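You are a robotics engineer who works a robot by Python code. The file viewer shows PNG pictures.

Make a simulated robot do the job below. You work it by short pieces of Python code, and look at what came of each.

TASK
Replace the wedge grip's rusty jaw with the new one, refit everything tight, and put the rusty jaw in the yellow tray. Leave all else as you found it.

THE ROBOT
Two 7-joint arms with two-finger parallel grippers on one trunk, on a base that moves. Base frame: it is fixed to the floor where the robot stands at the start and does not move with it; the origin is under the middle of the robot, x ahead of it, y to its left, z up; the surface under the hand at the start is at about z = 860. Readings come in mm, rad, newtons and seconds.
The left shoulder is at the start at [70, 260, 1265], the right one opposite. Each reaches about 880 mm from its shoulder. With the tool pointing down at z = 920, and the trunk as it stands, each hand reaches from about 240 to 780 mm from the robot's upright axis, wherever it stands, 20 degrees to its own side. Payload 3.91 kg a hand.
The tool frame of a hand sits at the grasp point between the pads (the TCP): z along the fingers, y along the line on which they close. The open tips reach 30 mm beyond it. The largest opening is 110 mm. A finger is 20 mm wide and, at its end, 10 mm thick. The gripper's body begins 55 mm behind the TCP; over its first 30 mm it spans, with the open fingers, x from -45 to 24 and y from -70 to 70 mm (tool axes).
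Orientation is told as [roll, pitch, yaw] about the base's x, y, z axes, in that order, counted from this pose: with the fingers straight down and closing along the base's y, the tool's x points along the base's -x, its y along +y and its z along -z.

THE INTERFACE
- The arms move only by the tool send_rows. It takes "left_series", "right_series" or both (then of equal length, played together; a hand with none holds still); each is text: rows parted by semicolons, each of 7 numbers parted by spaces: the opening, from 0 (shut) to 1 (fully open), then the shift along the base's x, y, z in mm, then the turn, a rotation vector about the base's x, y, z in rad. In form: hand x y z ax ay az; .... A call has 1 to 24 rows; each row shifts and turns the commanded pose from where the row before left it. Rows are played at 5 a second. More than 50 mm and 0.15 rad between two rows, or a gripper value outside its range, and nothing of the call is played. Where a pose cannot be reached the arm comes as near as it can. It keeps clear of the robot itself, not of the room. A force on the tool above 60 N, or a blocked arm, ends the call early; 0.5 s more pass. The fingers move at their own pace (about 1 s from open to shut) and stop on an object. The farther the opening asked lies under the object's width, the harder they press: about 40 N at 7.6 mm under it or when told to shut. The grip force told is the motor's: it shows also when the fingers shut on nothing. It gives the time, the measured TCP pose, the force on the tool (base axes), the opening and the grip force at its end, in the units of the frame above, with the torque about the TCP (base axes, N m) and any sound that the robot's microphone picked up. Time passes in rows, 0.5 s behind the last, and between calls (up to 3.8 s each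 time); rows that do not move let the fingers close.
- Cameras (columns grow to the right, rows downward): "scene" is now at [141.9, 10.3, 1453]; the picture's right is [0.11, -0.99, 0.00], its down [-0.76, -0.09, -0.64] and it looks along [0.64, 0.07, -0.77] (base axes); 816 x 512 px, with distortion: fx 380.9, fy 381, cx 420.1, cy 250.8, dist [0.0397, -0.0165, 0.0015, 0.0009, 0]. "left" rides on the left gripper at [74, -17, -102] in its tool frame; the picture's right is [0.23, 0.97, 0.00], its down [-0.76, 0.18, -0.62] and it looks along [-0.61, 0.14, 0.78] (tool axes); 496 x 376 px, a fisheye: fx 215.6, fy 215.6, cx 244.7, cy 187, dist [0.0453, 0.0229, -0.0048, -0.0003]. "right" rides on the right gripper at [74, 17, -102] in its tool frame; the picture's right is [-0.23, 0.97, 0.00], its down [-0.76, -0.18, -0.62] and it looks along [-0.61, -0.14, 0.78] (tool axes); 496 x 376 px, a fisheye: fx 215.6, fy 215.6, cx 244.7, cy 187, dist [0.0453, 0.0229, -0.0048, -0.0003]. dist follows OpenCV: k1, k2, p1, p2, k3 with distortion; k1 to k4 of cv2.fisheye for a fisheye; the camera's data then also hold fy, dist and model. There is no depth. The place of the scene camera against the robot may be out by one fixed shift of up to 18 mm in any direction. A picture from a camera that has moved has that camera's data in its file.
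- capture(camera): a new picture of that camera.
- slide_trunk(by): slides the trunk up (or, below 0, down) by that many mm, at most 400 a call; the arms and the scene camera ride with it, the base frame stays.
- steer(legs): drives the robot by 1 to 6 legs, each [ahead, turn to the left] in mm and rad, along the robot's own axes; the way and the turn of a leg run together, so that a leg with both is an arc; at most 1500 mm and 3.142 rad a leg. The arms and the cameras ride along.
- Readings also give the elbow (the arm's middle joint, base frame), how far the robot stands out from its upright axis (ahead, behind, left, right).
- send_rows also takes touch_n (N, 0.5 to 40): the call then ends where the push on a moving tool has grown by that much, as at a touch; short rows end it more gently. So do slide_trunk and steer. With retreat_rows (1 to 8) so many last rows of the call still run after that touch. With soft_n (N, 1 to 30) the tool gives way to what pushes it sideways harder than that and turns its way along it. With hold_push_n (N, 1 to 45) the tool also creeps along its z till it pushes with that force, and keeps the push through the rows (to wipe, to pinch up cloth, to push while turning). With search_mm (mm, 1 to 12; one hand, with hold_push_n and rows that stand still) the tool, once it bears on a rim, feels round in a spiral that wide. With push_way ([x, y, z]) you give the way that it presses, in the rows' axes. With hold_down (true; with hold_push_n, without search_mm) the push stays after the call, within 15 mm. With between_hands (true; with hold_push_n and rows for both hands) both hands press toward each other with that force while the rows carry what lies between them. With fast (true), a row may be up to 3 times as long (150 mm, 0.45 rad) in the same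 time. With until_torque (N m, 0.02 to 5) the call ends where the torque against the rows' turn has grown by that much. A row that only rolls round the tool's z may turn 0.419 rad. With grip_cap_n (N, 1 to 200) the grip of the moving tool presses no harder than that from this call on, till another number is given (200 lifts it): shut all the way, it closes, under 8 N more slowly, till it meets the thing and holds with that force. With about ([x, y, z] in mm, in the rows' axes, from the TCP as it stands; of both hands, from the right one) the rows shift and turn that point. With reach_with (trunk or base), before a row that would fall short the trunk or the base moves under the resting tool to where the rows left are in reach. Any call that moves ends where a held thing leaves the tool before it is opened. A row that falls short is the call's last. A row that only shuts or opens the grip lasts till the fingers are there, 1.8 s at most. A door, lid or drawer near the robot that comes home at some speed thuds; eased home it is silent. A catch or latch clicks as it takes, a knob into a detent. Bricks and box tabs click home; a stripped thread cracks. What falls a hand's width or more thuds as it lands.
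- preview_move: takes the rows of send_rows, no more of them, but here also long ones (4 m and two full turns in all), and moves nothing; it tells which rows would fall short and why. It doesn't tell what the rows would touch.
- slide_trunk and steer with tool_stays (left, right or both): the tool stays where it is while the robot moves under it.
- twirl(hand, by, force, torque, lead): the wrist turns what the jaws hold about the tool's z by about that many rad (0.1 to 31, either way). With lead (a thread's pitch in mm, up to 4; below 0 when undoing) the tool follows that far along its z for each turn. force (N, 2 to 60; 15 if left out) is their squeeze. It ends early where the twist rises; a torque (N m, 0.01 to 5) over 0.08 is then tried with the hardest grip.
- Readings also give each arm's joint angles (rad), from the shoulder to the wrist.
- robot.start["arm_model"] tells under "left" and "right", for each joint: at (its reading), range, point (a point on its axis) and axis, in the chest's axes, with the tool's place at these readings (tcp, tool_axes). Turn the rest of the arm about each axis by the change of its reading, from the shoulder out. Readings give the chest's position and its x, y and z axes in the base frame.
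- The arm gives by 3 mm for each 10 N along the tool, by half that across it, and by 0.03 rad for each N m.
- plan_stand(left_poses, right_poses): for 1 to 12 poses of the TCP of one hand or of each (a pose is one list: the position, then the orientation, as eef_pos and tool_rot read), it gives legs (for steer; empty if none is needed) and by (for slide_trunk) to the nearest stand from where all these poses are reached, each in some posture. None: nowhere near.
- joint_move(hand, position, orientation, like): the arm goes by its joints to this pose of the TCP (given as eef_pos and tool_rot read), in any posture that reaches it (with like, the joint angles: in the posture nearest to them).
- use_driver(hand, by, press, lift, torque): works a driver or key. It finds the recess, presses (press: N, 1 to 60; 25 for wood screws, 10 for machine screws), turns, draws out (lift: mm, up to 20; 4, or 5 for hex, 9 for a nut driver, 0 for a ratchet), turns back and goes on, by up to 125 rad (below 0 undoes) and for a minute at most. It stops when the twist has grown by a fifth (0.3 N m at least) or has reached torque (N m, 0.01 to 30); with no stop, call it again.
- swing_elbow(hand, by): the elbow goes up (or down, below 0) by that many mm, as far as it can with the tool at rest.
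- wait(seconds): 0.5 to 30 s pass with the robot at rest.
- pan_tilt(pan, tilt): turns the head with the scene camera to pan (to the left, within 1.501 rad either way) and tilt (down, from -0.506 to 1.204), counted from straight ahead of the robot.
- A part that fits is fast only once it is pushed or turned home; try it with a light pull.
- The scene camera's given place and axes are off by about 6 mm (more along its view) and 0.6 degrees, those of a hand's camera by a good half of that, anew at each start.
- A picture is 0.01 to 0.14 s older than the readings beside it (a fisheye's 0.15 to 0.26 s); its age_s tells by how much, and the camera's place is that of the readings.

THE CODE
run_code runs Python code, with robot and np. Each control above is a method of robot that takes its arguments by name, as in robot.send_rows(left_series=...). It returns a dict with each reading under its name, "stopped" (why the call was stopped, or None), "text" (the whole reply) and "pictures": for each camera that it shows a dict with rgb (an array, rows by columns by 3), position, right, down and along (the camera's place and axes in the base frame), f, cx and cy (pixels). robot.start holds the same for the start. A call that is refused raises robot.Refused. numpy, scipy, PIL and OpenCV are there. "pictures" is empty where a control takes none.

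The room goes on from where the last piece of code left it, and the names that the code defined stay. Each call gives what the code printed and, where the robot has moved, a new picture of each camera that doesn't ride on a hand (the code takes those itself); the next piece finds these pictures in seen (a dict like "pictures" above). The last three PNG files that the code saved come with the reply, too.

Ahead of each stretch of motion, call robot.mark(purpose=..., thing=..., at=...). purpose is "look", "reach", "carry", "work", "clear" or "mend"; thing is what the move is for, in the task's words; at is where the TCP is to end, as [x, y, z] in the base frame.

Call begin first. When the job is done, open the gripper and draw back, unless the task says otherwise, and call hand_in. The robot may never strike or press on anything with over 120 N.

Request:
begin()

```text
The code runs in /workdir/runs/start0.
t: 0.0
left_eef_pos: [553.1, 220.5, 1086.5]
left_tool_rot: [0.001, 0.0, -0.001]
left_wrist_force: [0.3, 0.3, -0.6]
left_wrist_torque: [0.0, 0.01, -0.02]
left_finger_gap: 110.0
left_grip_force: 0.0
left_joint angles: [1.89, 0.475, -1.813, 1.635, -1.459, 0.276, 2.712]
left_elbow: [405.9, 405.7, 1367.6]
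right_eef_pos: [568.5, -272.1, 1085.9]
right_tool_rot: [0.002, 0.001, 0.0]
right_wrist_force: [0.9, -0.9, 0.7]
right_wrist_torque: [-0.04, 0.01, -0.04]
right_finger_gap: 110.1
right_grip_force: 0.1
right_joint angles: [1.904, 0.552, -1.861, 1.571, -1.459, 0.283, 2.564]
right_elbow: [391.1, -430.7, 1367.9]
trunk travel left (down, up): [-775.0, 165.0]
robot x, y, heading: [3.7, 2.2, -0.0]
stands out: [620.0, 284.0, 480.0, 511.0]
chest position: [0.0, -0.4, 1265.0]
chest axes: [[1.0, 0.0, -0.0002], [0.0, 1.0, 0.0], [0.0002, 0.0, 1.0]]
head pan, tilt: [0.112, 0.874]
at 0 s; pictures: scene
```

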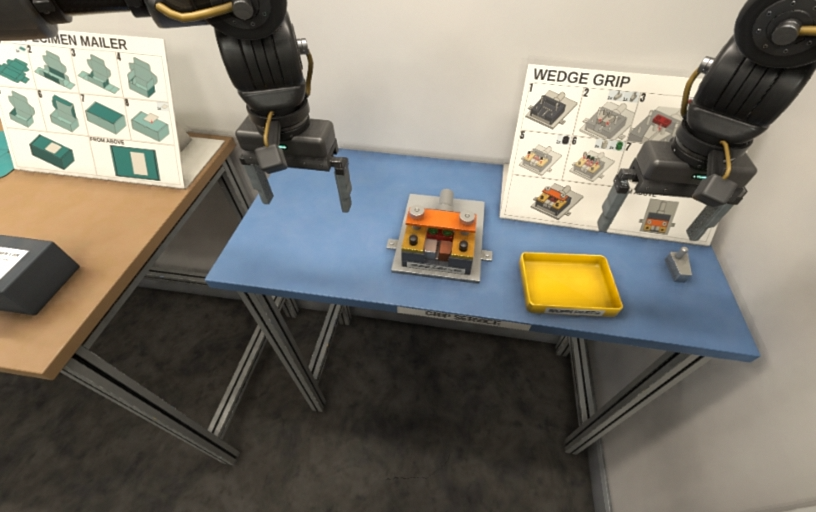

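```python
import numpy as np, cv2
from PIL import Image
print(robot.start.keys())
print({k:v for k,v in robot.start.items() if k not in ('pictures','text')})
P={}
for c in ['scene','left','right']:
    r=robot.capture(camera=c)
    P[c]=r['pictures'][c]
    print({k:v for k,v in P[c].items() if k!='rgb'})
def crop(p,x0,y0,x1,y1,s,name):
    im=p['rgb'] if isinstance(p,dict) else p
    c=cv2.resize(np.ascontiguousarray(im[y0:y1,x0:x1]),None,fx=s,fy=s,interpolation=cv2.INTER_CUBIC)
    Image.fromarray(c).save(name)
crop(P['scene'],370,170,510,300,7,'a.png')
crop(P['scene'],490,55,730,255,5,'b.png')
Image.fromarray(np.hstack([cv2.resize(P[c]['rgb'],None,fx=2,fy=2,interpolation=cv2.INTER_CUBIC) for c in ['left','right']])).save('c.png')
```

```text
dict_keys(['stopped', 'text', 't', 'left_eef_pos', 'left_tool_rot', 'left_wrist_force', 'left_wrist_torque', 'left_finger_gap', 'left_grip_force', 'left_joint angles', 'left_elbow', 'right_eef_pos', 'right_tool_rot', 'right_wrist_force', 'right_wrist_torque', 'right_finger_gap', 'right_grip_force', 'right_joint angles', 'right_elbow', 'trunk travel left (down, up)', 'robot x, y, heading', 'stands out', 'chest position', 'chest axes', 'head pan, tilt', 'pictures', 'arm_model'])
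{'stopped': None, 't': 0.0, 'left_eef_pos': [553.1, 220.5, 1086.5], 'left_tool_rot': [0.001, 0.0, -0.001], 'left_wrist_force': [0.3, 0.3, -0.6], 'left_wrist_torque': [0.0, 0.01, -0.02], 'left_finger_gap': 110.0, 'left_grip_force': 0.0, 'left_joint angles': [1.89, 0.475, -1.813, 1.635, -1.459, 0.276, 2.712], 'left_elbow': [405.9, 405.7, 1367.6], 'right_eef_pos': [568.5, -272.1, 1085.9], 'right_tool_rot': [0.002, 0.001, 0.0], 'right_wrist_force': [0.9, -0.9, 0.7], 'right_wrist_torque': [-0.04, 0.01, -0.04], 'right_finger_gap': 110.1, 'right_grip_force': 0.1, 'right_joint angles': [1.904, 0.552, -1.861, 1.571, -1.459, 0.283, 2.564], 'right_elbow': [391.1, -430.7, 1367.9], 'trunk travel left (down, up)': [-775.0, 165.0], 'robot x, y, heading': [3.7, 2.2, -0.0], 'stands out': [620.0, 284.0, 480.0, 511.0], 'chest position': [0.0, -0.4, 1265.0], 'chest axes': [[1.0, 0.0, -0.0002], [0.0, 1.0, 0.0], [0.0002, 0.0, 1.0]], 'head pan, tilt': [0.112, 0.874], 'arm_model': {'left': {'at': [1.88949, 0.47421, -1.8127, 1.63537, -1.45997, 0.27594, 2.71294], 'range': [[-1.15192, 2.96706], [-0.40143, 2.56563], [-2.56563, 2.56563], [0.03491, 2.51327], [-1.46608, 1.46608], [-2.00713, 2.00713], [-3.00197, 3.00197]], 'point': [[69.7, 187.8, 0.1], [69.7, 260.2, 0.1], [165.6, 312.0, 31.7], [404.8, 406.2, 102.9], [534.2, 211.7, 86.7], [553.4, 220.5, 12.1], [553.4, 220.5, -42.9]], 'axis': [[0.0, -1.0, 0.0], [-0.3135, 0.0, 0.9496], [-0.8448, -0.4567, -0.2789], [0.2005, 0.2131, -0.9562], [-0.8751, -0.3999, -0.2726], [-0.4156, 0.9095, -0.0002], [-0.0002, 0.0001, 1.0]], 'slides': [False, False, False, False, False, False, False], 'tcp': [553.4, 220.5, -177.9], 'tool_axes': [[-1.0, -0.0001, -0.0002], [-0.0001, 1.0, -0.0001], [0.0002, -0.0001, -1.0]]}, 'right': {'at': [1.90398, 0.55152, -1.86104, 1.57062,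 -1.45997, 0.28222, 2.56441], 'range': [[-1.15192, 2.96706], [-0.40143, 2.56563], [-2.56563, 2.56563], [0.03491, 2.51327], [-1.46608, 1.46608], [-2.00713, 2.00713], [-3.00197, 3.00197]], 'point': [[69.7, -187.8, 0.1], [69.7, -260.1, 0.1], [161.1, -319.6, 31.7], [391.9, -433.1, 102.3], [548.7, -260.0, 86.3], [566.8, -271.8, 11.8], [566.8, -271.8, -43.2]], 'axis': [[0.0, -1.0, 0.0], [0.3272, 0.0, -0.945], [0.8048, -0.524, 0.2787], [-0.1718, 0.2438, 0.9545], [0.8047, -0.5241, 0.2787], [0.5457, 0.838, 0.0001], [0.0001, 0.0, -1.0]], 'slides': [False, False, False, False, False, False, False], 'tcp': [566.9, -271.8, -178.2], 'tool_axes': [[-1.0, 0.0, -0.0001], [0.0, 1.0, 0.0], [0.0001, 0.0, -1.0]]}}}
{'position': array([ 141.9,   10.3, 1453. ]), 'right': array([ 0.1114, -0.9938,  0.    ]), 'down': array([-0.7626, -0.0855, -0.6411]), 'along': array([ 0.6372,  0.0715, -0.7674]), 'f': 380.9, 'cx': 420.1, 'cy': 250.8, 'fy': 381.0, 'dist': array([ 0.0397, -0.0165,  0.0015,  0.0009,  0.    ]), 'model': 'radial', 'age_s': 0.037}
{'position': array([ 480. ,  203.4, 1187.9]), 'right': array([-2.256e-01,  9.742e-01, -9.000e-04]), 'down': array([0.7628, 0.1773, 0.6219]), 'along': array([ 0.6059,  0.1396, -0.7832]), 'f': 215.6, 'cx': 244.7, 'cy': 187.0, 'fy': 215.6, 'dist': array([ 0.0453,  0.0229, -0.0048, -0.0003]), 'model': 'fisheye', 'age_s': 0.204}
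{'position': array([ 492.6, -254.5, 1188.7]), 'right': array([2.273e-01, 9.738e-01, 1.000e-04]), 'down': array([ 0.7631, -0.1781,  0.6213]), 'along': array([ 0.6051, -0.1412, -0.7835]), 'f': 215.6, 'cx': 244.7, 'cy': 187.0, 'fy': 215.6, 'dist': array([ 0.0453,  0.0229, -0.0048, -0.0003]), 'model': 'fisheye', 'age_s': 0.26}
at 0 s; pictures: a.png, b.png, c.png
```

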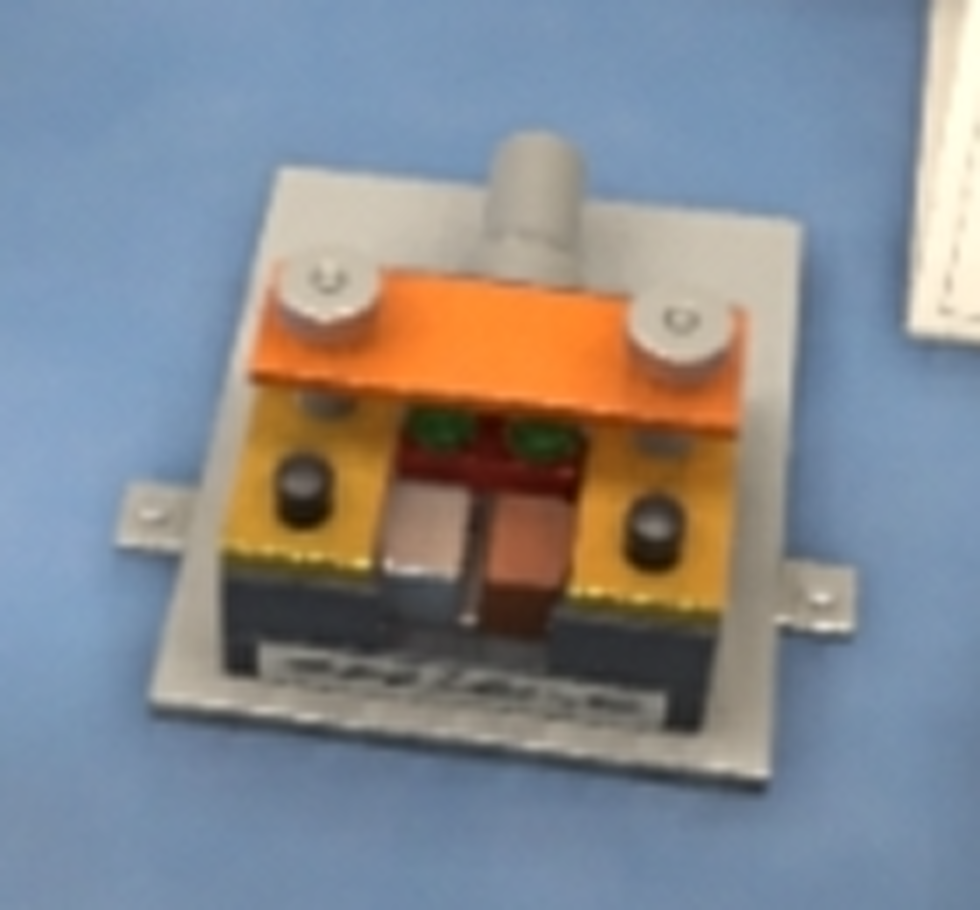

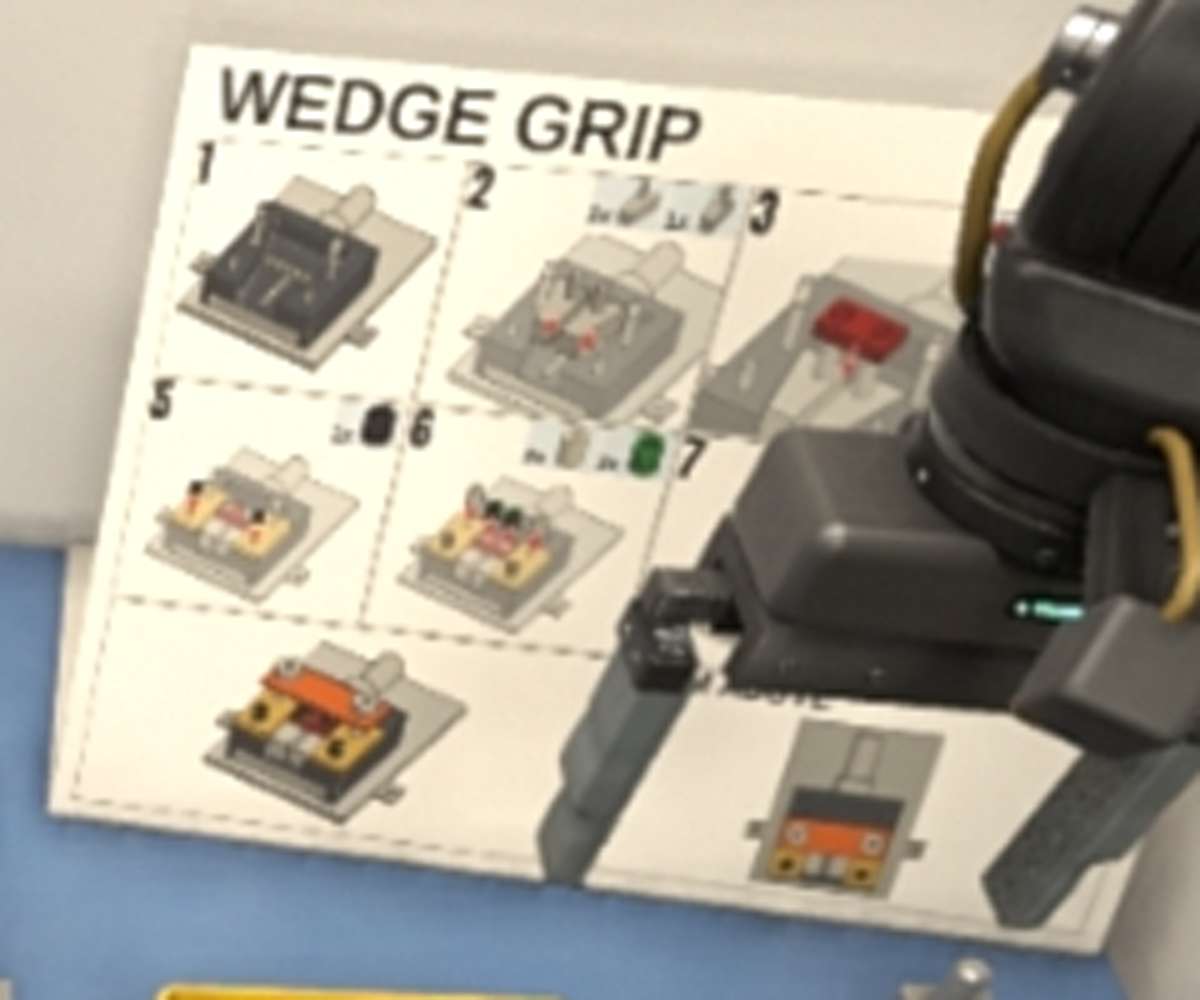

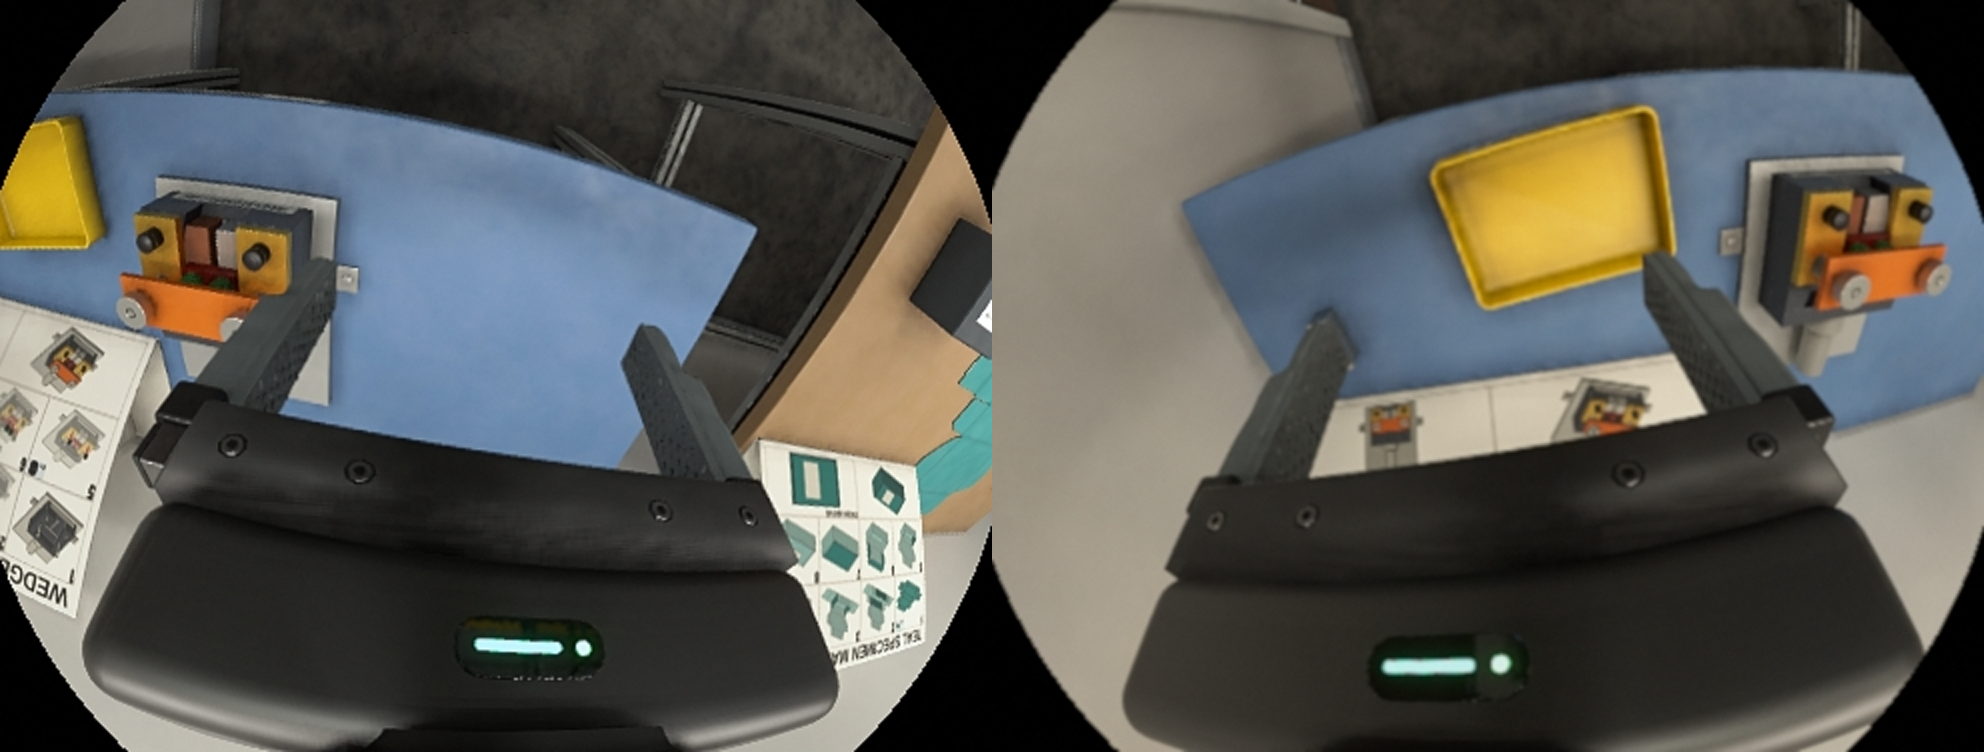

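```python
from scipy.spatial.transform import Rotation as Rot
def Kmat(p): return np.array([[p['f'],0,p['cx']],[0,p.get('fy',p['f']),p['cy']],[0,0,1.]])
def Rcam(p): return np.array([p['right'],p['down'],p['along']],float)
def ray(p,u,v):
    pt=np.array([[[u,v]]],float)
    if p['model']=='fisheye':
        xd=(u-p['cx'])/p['f']; yd=(v-p['cy'])/p['fy']; td=np.hypot(xd,yd); k=p['dist']; t=td
        for i in range(20):
            f=t*(1+k[0]*t**2+k[1]*t**4+k[2]*t**6+k[3]*t**8)-td
            df=1+3*k[0]*t**2+5*k[1]*t**4+7*k[2]*t**6+9*k[3]*t**8
            t-=f/df
        d=np.array([np.sin(t)*xd/max(td,1e-9),np.sin(t)*yd/max(td,1e-9),np.cos(t)])
    else:
        n=cv2.undistortPoints(pt,Kmat(p),np.array(p['dist'],float))[0,0]
        d=np.array([n[0],n[1],1.])
    d=Rcam(p).T@d
    return d/np.linalg.norm(d)
def proj(p,X):
    X=np.atleast_2d(np.array(X,float))
    c=(X-np.array(p['position']))@Rcam(p).T
    if p['model']=='fisheye':
        r=np.hypot(c[:,0],c[:,1]); t=np.arctan2(r,c[:,2]); k=p['dist']
        td=t*(1+k[0]*t**2+k[1]*t**4+k[2]*t**6+k[3]*t**8)
        s=td/np.maximum(r,1e-9)
        return np.stack([p['cx']+p['f']*c[:,0]*s,p['cy']+p['fy']*c[:,1]*s],1)
    x=c[:,0]/c[:,2]; y=c[:,1]/c[:,2]; k1,k2,p1,p2,k3=p['dist']; r2=x*x+y*y
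    g=1+k1*r2+k2*r2**2+k3*r2**3
    xd=x*g+2*p1*x*y+p2*(r2+2*x*x); yd=y*g+p1*(r2+2*y*y)+2*p2*x*y
    return np.stack([p['cx']+p['f']*xd,p['cy']+p['fy']*yd],1)
def onz(p,u,v,z):
    d=ray(p,u,v); o=np.array(p['position'],float); return o+d*(z-o[2])/d[2]
def tri(obs):
    A=np.zeros((3,3));b=np.zeros(3)
    for p,u,v in obs:
        d=ray(p,u,v);M=np.eye(3)-np.outer(d,d);A+=M;b+=M@np.array(p['position'])
    X=np.linalg.solve(A,b)
    return X,[np.round(proj(p,X)[0]-[u,v],1) for p,u,v in obs]
def zoom(p,x0,y0,x1,y1,s,name=None,grid=10,gam=1.0):
    im=p['rgb']
    c=cv2.resize(np.ascontiguousarray(im[y0:y1,x0:x1]),None,fx=s,fy=s,interpolation=cv2.INTER_CUBIC)
    if gam!=1: c=(255*(c/255.)**gam).astype(np.uint8)
    if grid:
        for x in range((x0//grid+1)*grid,x1,grid):
            X=int((x-x0+.5)*s); cv2.line(c,(X,0),(X,8),(255,255,0),1); cv2.putText(c,str(x),(X-12,20),0,0.4,(255,255,0),1)
        for y in range((y0//grid+1)*grid,y1,grid):
            Y=int((y-y0+.5)*s); cv2.line(c,(0,Y),(8,Y),(255,255,0),1); cv2.putText(c,str(y),(10,Y+4),0,0.4,(255,255,0),1)
    if name: Image.fromarray(c).save(name)
    return c
def ortho(p,z,x0,x1,y0,y1,s,name=None,grid=10,gam=1.0,O=None,yaw=0):
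    # top view: up=+x, left=+y
    H=int((x1-x0)*s);W=int((y1-y0)*s)
    xs=x1-(np.arange(H)+.5)/s; ys=y1-(np.arange(W)+.5)/s
    XX,YY=np.meshgrid(xs,ys,indexing='ij')
    X=np.stack([XX.ravel(),YY.ravel(),np.full(XX.size,z)],1)
    if O is not None:
        X=X@Rot.from_euler('z',yaw).as_matrix().T+np.array([O[0],O[1],0])
    uv=proj(p,X).astype(np.float32).reshape(H,W,2)
    c=cv2.remap(p['rgb'],uv[...,0],uv[...,1],cv2.INTER_CUBIC)
    if gam!=1: c=(255*(c/255.)**gam).astype(np.uint8)
    if grid:
        for x in range(int(np.ceil(x0/grid))*grid,int(x1),grid):
            Y=int((x1-x)*s); cv2.line(c,(0,Y),(8,Y),(255,255,0),1); cv2.putText(c,str(x),(10,Y+4),0,0.4,(255,255,0),1)
        for y in range(int(np.ceil(y0/grid))*grid,int(y1),grid):
            Xp=int((y1-y)*s); cv2.line(c,(Xp,0),(Xp,8),(255,255,0),1); cv2.putText(c,str(y),(Xp-12,20),0,0.4,(255,255,0),1)
    if name: Image.fromarray(c).save(name)
    return c
P0=P
zoom(P['left'],45,75,195,215,7,'a.png')
zoom(P['right'],350,65,490,200,7,'b.png')
zoom(P['scene'],650,230,710,295,12,'c.png')
```

```text
at 0 s; pictures: a.png, b.png, c.png
```

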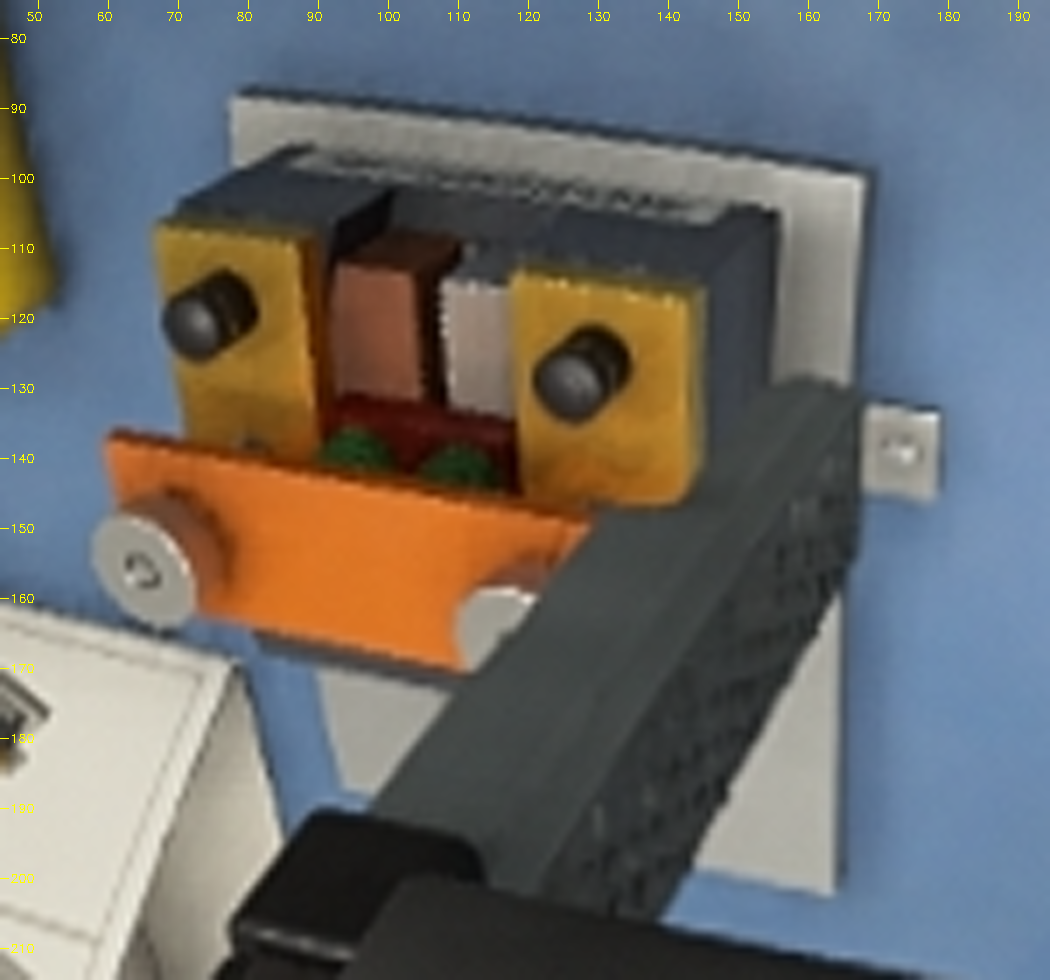

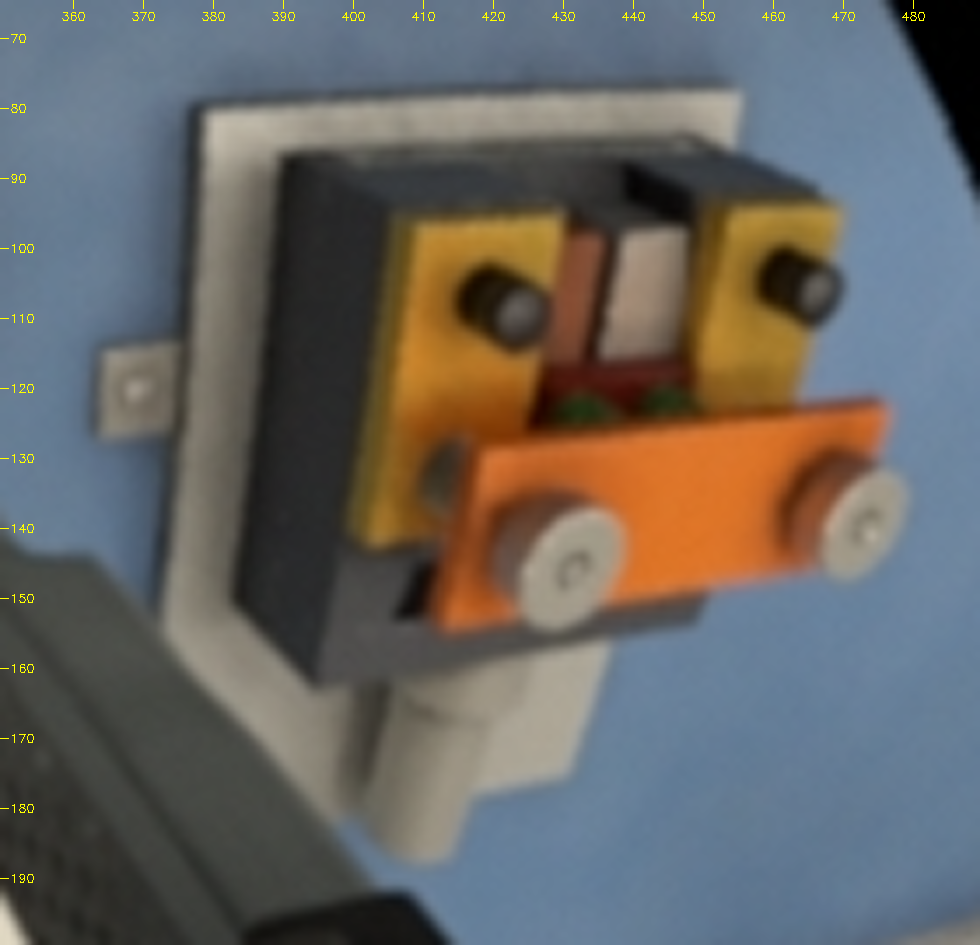

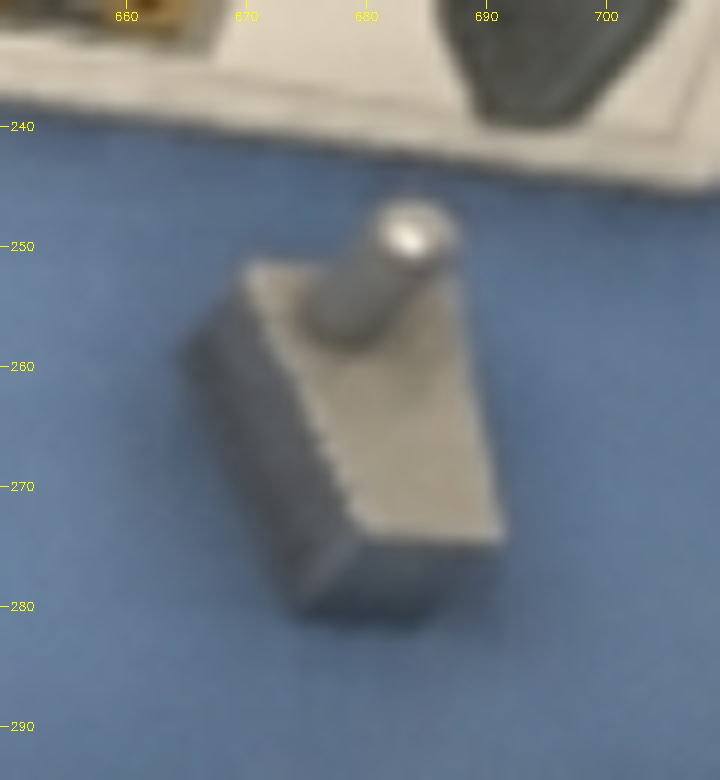

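```python
S,L,Rr=P['scene'],P['left'],P['right']
F={'nutR':[(S,466.6,214.9),(L,64.7,156),(Rr,431.5,146)],
'nutL':[(S,416.4,209.1),(Rr,473.5,139.5)],
'capR':[(S,463.1,244.1),(L,72.5,121),(Rr,424,110.5)],
'capL':[(S,412.8,237.5),(L,126,130),(Rr,466.5,106)],
'tabL':[(S,391.4,242.9),(L,173.5,138.5)],
'tabR':[(S,486.6,254.9),(Rr,369,120)],
'bNL':[(S,390.9,269.5),(L,168,100),(Rr,455.5,78)],
'bNR':[(S,479.2,280.6),(L,77.5,88.5),(Rr,379,80.5)],
'oNR':[(S,475,230.7),(L,60,137.5),(Rr,418.5,129)],
'yNR':[(S,472.5,255),(L,67.5,108),(Rr,409,96.5)],
'yNL':[(S,401.5,247.5),(L,144,117),(Rr,469.5,94)],
'rustNR':[(S,449,251.5),(L,93,112.5)],
'steelNR':[(S,435,251),(L,107.5,115),(Rr,438.5,97.5)],
}
for k,o in F.items():
    X,e=tri(o); print(k,np.round(X,1),e)
    if len(o)==3: print('    LR',np.round(tri(o[1:])[0],1),tri(o[1:])[1])
for n,uv in {'tblNL':(205,281),'tblNR':(759,355),'tblFR':(712,240),'tblFL':(290,146),'plL':(500,217),'plR':(711,245),'jawbNL':(674,280),'jawbNR':(685,281),'jawbFL':(664,259),'trayNL':(528,312),'trayNR':(615,318)}.items():
    print(n,np.round(onz(S,*uv,860)))
```

```text
nutR [650.6 -19.8 964.6] [array([ 0.9, -3.6]), array([ 1.5, -2.7]), array([-0.4, -1.6])]
    LR [652.4 -20.8 967.6] [array([ 0.1, -0.6]), array([0.1, 0.6])]
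nutL [651.8  74.7 963.3] [array([-0.2, -1.7]), array([-0.8, -1.8])]
capR [609.1 -18.5 932.4] [array([ 1.2, -4.3]), array([ 2.3, -3.2]), array([-0.7, -1.8])]
    LR [611.4 -19.9 936.4] [array([ 0.1, -0.7]), array([0.1, 0.7])]
capL [609.6  73.5 935.2] [array([ 1.5, -3.1]), array([ 2.5, -3.7]), array([-0.1, -0.2])]
    LR [611.3  71.5 938.2] [array([ 0.2, -1.9]), array([0.3, 1.6])]
tabL [649.6 123.7 865.9] [array([ 1.4, -2.1]), array([ 2. , -2.4])]
tabR [651.6 -68.3 850.5] [array([-0.7, -2. ]), array([-1.3, -2. ])]
bNL [583.2 112.3 867. ] [array([ 2.3, -3. ]), array([ 3.3, -3. ]), array([-0.2, -0.4])]
    LR [584.9 108.8 871.3] [array([ 0.2, -1.5]), array([0.1, 1.2])]
bNR [581.1 -57.  862.8] [array([ 1.6, -4. ]), array([ 2.6, -3.5]), array([-0.5, -0.7])]
    LR [583.4 -58.7 867.9] [array([ 0.1, -1.5]), array([0.2, 1.5])]
oNR [630.3 -36.9 947.5] [array([ 0.6, -4.2]), array([ 1.6, -3.5]), array([-0.8, -1.4])]
    LR [632.5 -37.3 951.1] [array([ 0.1, -1.1]), array([0.2, 1.1])]
yNR [594.5 -37.1 918.2] [array([ 1.1, -3.2]), array([ 2., -4.]), array([-0.2,  0.3])]
    LR [596.2 -38.4 921.5] [array([ 0.2, -2.2]), array([0.4, 2.2])]
yNL [595.2  93.4 920. ] [array([ 1.3, -2.7]), array([ 2.2, -2.8]), array([-0.3, -0.4])]
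    LR [596.6  91.6 922.9] [array([ 0.2, -1.3]), array([0.1, 1. ])]
rustNR [601.6   5.5 912.2] [array([ 1.2, -2.5]), array([ 2., -3.])]
steelNR [602.4  30.9 910.6] [array([ 1.6, -3. ]), array([ 2.5, -3.6]), array([0., 0.])]
    LR [604.1  28.8 913.8] [array([ 0.2, -1.9]), array([0.3, 1.8])]
tblNL [516. 461. 860.]
tblNR [ 478. -504.  860.]
tblFR [ 730. -523.  860.]
tblFL [952. 444. 860.]
plL [749. -97. 860.]
plR [ 716. -516.  860.]
jawbNL [ 617. -416.  860.]
jawbNR [ 617. -436.  860.]
jawbFL [ 667. -413.  860.]
trayNL [ 515. -141.  860.]
trayNR [ 520. -291.  860.]
at 0 s; pictures: none, as the robot has not moved
```

```python
for i in range(3):
    r=robot.capture(camera='right'); print(r['text'] if i==0 else '', r.get('right_eef_pos'), r['pictures']['right']['position'])
for uv in [(590,400),(605,500),(360,318),(500,338)]:
    print(uv,np.round(onz(S,*uv,0)))
print(robot.preview_move(left_series='0.5 97 -147 -120 0 0 0; 0.5 0 -93 0 0 0 0; 0.5 -40 0 -40 0 0 1.57')['text'])
print(robot.preview_move(right_series='0.5 82 252 -120 0 0 0; 0.5 -40 0 -40 0 0 -1.57')['text'])
zoom(S,500,60,700,240,6,'a.png',grid=0)
zoom(L,0,140,110,320,6,'b.png',grid=0)
```

```text
taken None [ 492.6 -254.5 1188.7]
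 None [ 492.6 -254.5 1188.7]
 None [ 492.6 -254.5 1188.7]
(590, 400) [ 703. -560.    0.]
(605, 500) [ 392. -551.    0.]
(360, 318) [943. 362.   0.]
(500, 338) [ 916. -237.    0.]
left hand would fall short: row 3 (row 3: joint 2, 7 at its end (1 is at the shoulder); short by 39.0 mm and 1.1 rad; the last pose is in reach with the trunk moved by -50.0 mm; with reach_with the robot looks for a place from which the rows are in reach)
right hand would fall short: row 2 (row 2: joint 5, 7 at its end (1 is at the shoulder); short by 30.0 mm and 0.82 rad; another posture of the arm reaches the last pose; with reach_with the robot looks for a place from which the rows are in reach)
at 0 s; pictures: scene, a.png, b.png
```

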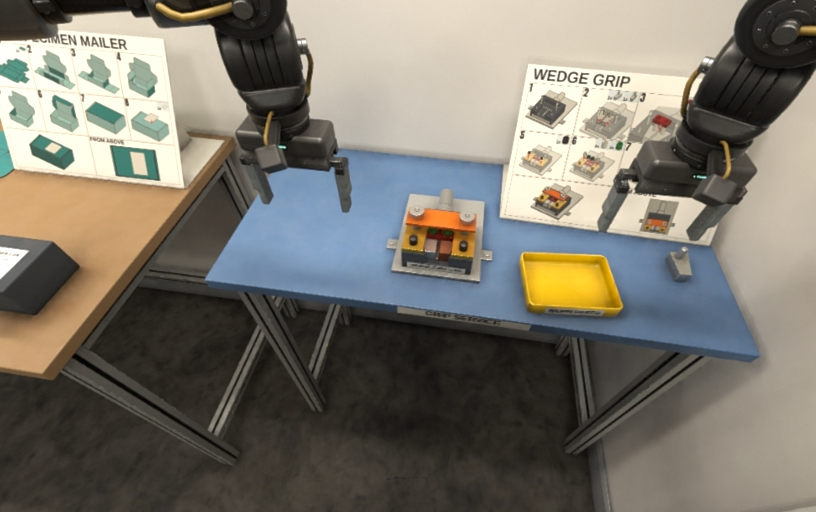

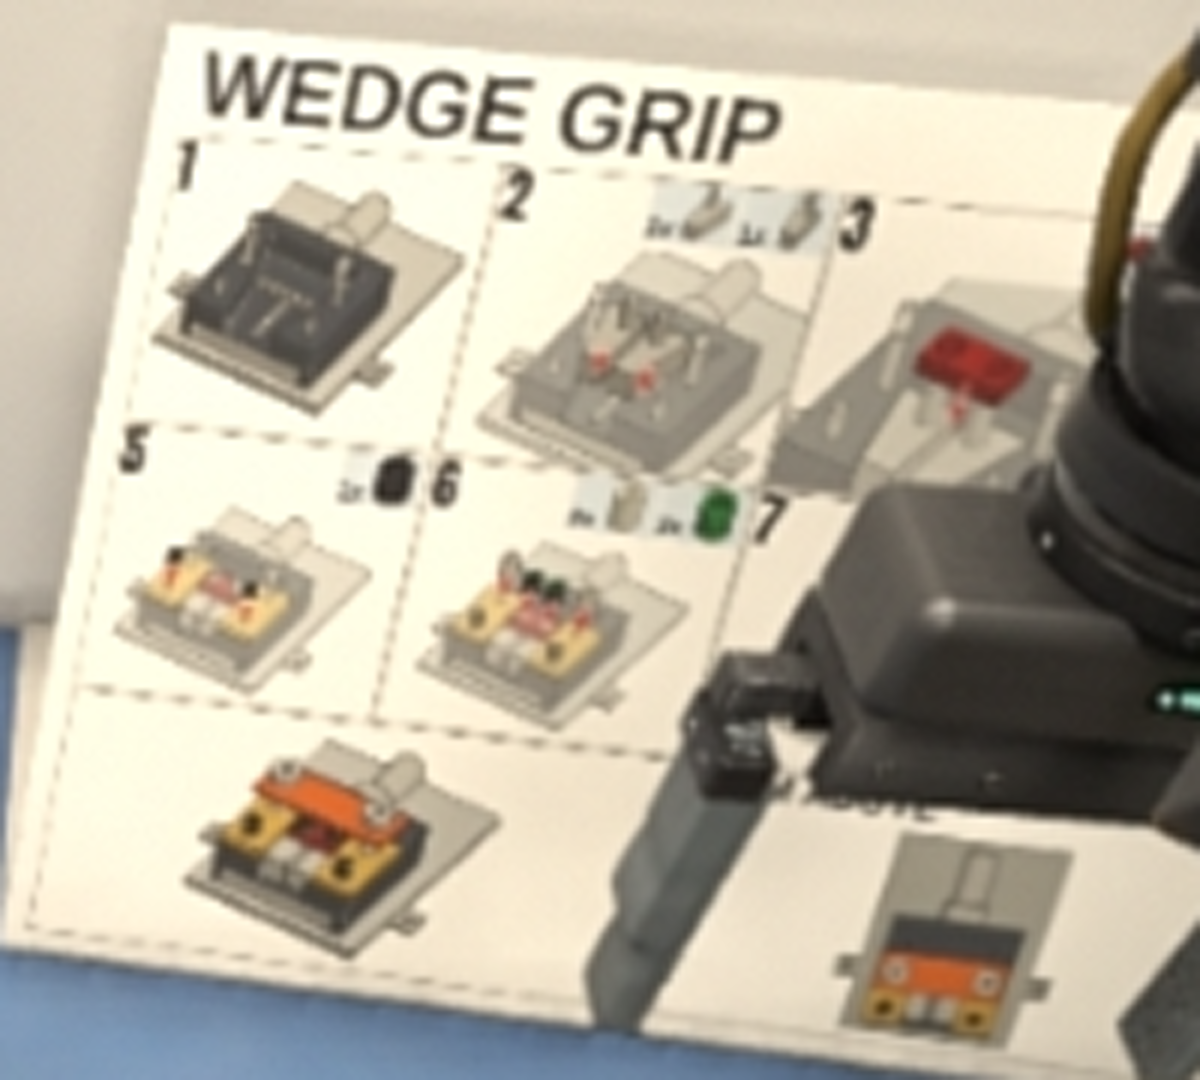

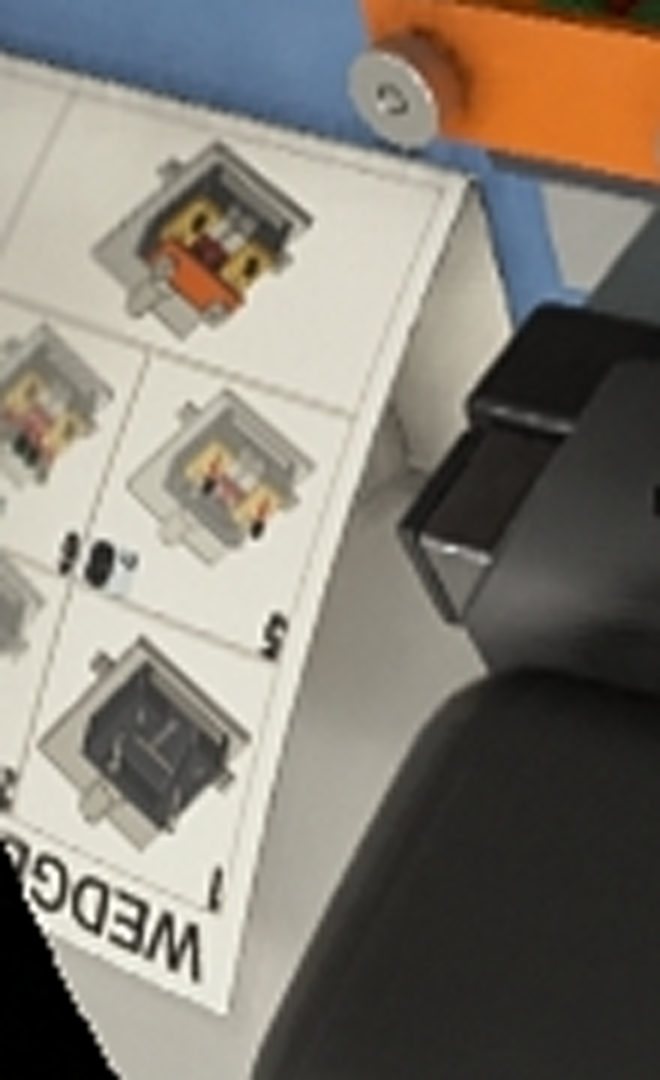

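```python
R0=np.diag([-1.,1,-1])
def Rtool(rpy): return Rot.from_euler('xyz',rpy).as_matrix()@R0
C={'left':dict(p=np.array([553.5,220.5,1086.5]),r=Rot.identity(),g=1.0),'right':dict(p=np.array([567.0,-271.8,1086.5]),r=Rot.identity(),g=1.0)}
LOG=[]; PIC={}
last={'r':robot.start}
def show(r,h):
    print(h,'t',r.get('t'),'stop',r['stopped'],'pos',r[h+'_eef_pos'],'cmd',np.round(C[h]['p'],1),'rot',r[h+'_tool_rot'],'F',r[h+'_wrist_force'],'T',r[h+'_wrist_torque'],'gap',r[h+'_finger_gap'],'gf',r[h+'_grip_force'])
    extra=[l for l in r['text'].split('\n') if not any(l.startswith(k) for k in ['t:','left_eef','left_tool','left_wrist_force:','left_wrist_torque:','left_finger','left_grip','left_joint','left_elbow','right_eef','right_tool','right_wrist_force:','right_wrist_torque:','right_finger','right_grip','right_joint','right_elbow','trunk','robot x','stands','chest','head'])]
    if extra: print('   ',' | '.join(extra))
def plan(h,wps,g=None,rot=None,speed=200,rad=25,gwin=(0,1),rwin=(0,1),nmin=2):
    c=C[h]; pts=[c['p']]+[np.array(w,float) for w in wps]
    dense=[pts[0]]
    for i in range(1,len(pts)-1):
        a,b,d=pts[i-1],pts[i],pts[i+1]
        la,ld=np.linalg.norm(b-a),np.linalg.norm(d-b)
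        if la<1e-6 or ld<1e-6: continue
        rr=rad[i-1] if hasattr(rad,'__len__') else rad
        p0=b+(a-b)/la*min(rr,la/2); p2=b+(d-b)/ld*min(rr,ld/2)
        for t in np.linspace(0,1,12): dense.append((1-t)**2*p0+2*t*(1-t)*b+t*t*p2)
    dense.append(pts[-1]); dense=np.array(dense)
    s=np.r_[0,np.cumsum(np.linalg.norm(np.diff(dense,axis=0),axis=1))]; Ltot=s[-1]
    r1=c['r'] if rot is None else Rot.from_euler('xyz',rot)
    dr=(r1*c['r'].inv()).as_rotvec(); ang=np.linalg.norm(dr)
    n=int(max(nmin,np.ceil(Ltot*1.45/(speed*0.2)),np.ceil(ang*1.45/0.14/(rwin[1]-rwin[0]))))
    u=np.arange(n+1)/n; f=0.85*(3*u**2-2*u**3)+0.15*u
    pos=np.stack([np.interp(f*Ltot,s,dense[:,k]) for k in range(3)],1) if Ltot>1e-9 else np.repeat([pts[0]],n+1,0)
    ur=np.clip((u-rwin[0])/(rwin[1]-rwin[0]),0,1); fr=0.85*(3*ur**2-2*ur**3)+0.15*ur
    g1=c['g'] if g is None else g/110.
    gg=c['g']+(g1-c['g'])*np.clip((u-gwin[0])/(gwin[1]-gwin[0]),0,1)
    return [np.r_[gg[i+1],pos[i+1]-pos[i],dr*(fr[i+1]-fr[i])] for i in range(n)]
def txt(rows): return '; '.join(' '.join('%.4f'%x for x in r) for r in rows)
def sync(h,r):
    C[h]['p']=np.array(r[h+'_eef_pos'],float)
def send(h,rows,quiet=False,**kw):
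    for i in range(0,len(rows),24):
        ch=rows[i:i+24]
        r=robot.send_rows(**{h+'_series':txt(ch)},**kw)
        for w in ch:
            C[h]['p']=C[h]['p']+np.array(w[1:4]); C[h]['r']=Rot.from_rotvec(w[4:7])*C[h]['r']; C[h]['g']=w[0]
        if r['stopped'] or kw.get('hold_push_n') or kw.get('soft_n'): sync(h,r)
        last['r']=r; LOG.append((h,C[h]['p'].copy(),r))
        if not quiet or r['stopped']: show(r,h)
        if r['stopped']: break
    return r
def go(h,wps,g=None,rot=None,speed=200,rad=25,gwin=(0,1),rwin=(0,1),hold=0,nmin=2,**kw):
    rows=plan(h,wps,g,rot,speed,rad,gwin,rwin,nmin)
    rows+= [np.r_[rows[-1][0],np.zeros(6)]]*hold
    return send(h,rows,**kw)
def snap(h,name):
    p=robot.capture(camera=h)['pictures'][h]; p=dict(p); p['hand']=h
    r=last['r']
    if h!='scene':
        p['cmd']=C[h]['p'].copy(); p['eef']=np.array(r[h+'_eef_pos']); p['rot']=np.array(r[h+'_tool_rot']); p['gap']=r[h+'_finger_gap']; p['cr']=C[h]['r']
    PIC[name]=p; return p
snap('left','L0'); snap('right','R0'); snap('scene','S0')
robot.mark(purpose='reach',thing='right thumb nut of the wedge grip',at=[652,-20,984])
r=go('right',[[610,-95,1060]],g=80)
print(r['pictures'].keys(), r['right_joint angles'], r['right_elbow'], r['stands out'])
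p=snap('right','R1'); print(p['position'])
zoom(p,0,0,496,376,3,'a.png',grid=20)
s=snap('scene','S1'); zoom(s,490,55,740,255,6,'b.png',grid=0)
```

```text
right t 1.9 stop None pos [610.1, -95.1, 1060.2] cmd [ 610.  -95. 1060.] rot [-0.003, 0.004, -0.003] F [0.2, -0.9, 0.1] T [-0.01, 0.0, 0.0] gap 80.0 gf 0.1
    right joints allow a turn about the tool's z of: [0.349, -5.934]
dict_keys([]) [1.894, 0.061, -2.053, 1.215, -1.251, 0.463, 2.721] [432.5, -252.4, 1370.5] [662.0, 284.0, 480.0, 336.0]
[ 537.8  -76.5 1162. ]
at 2 s; pictures: scene, a.png, b.png
```

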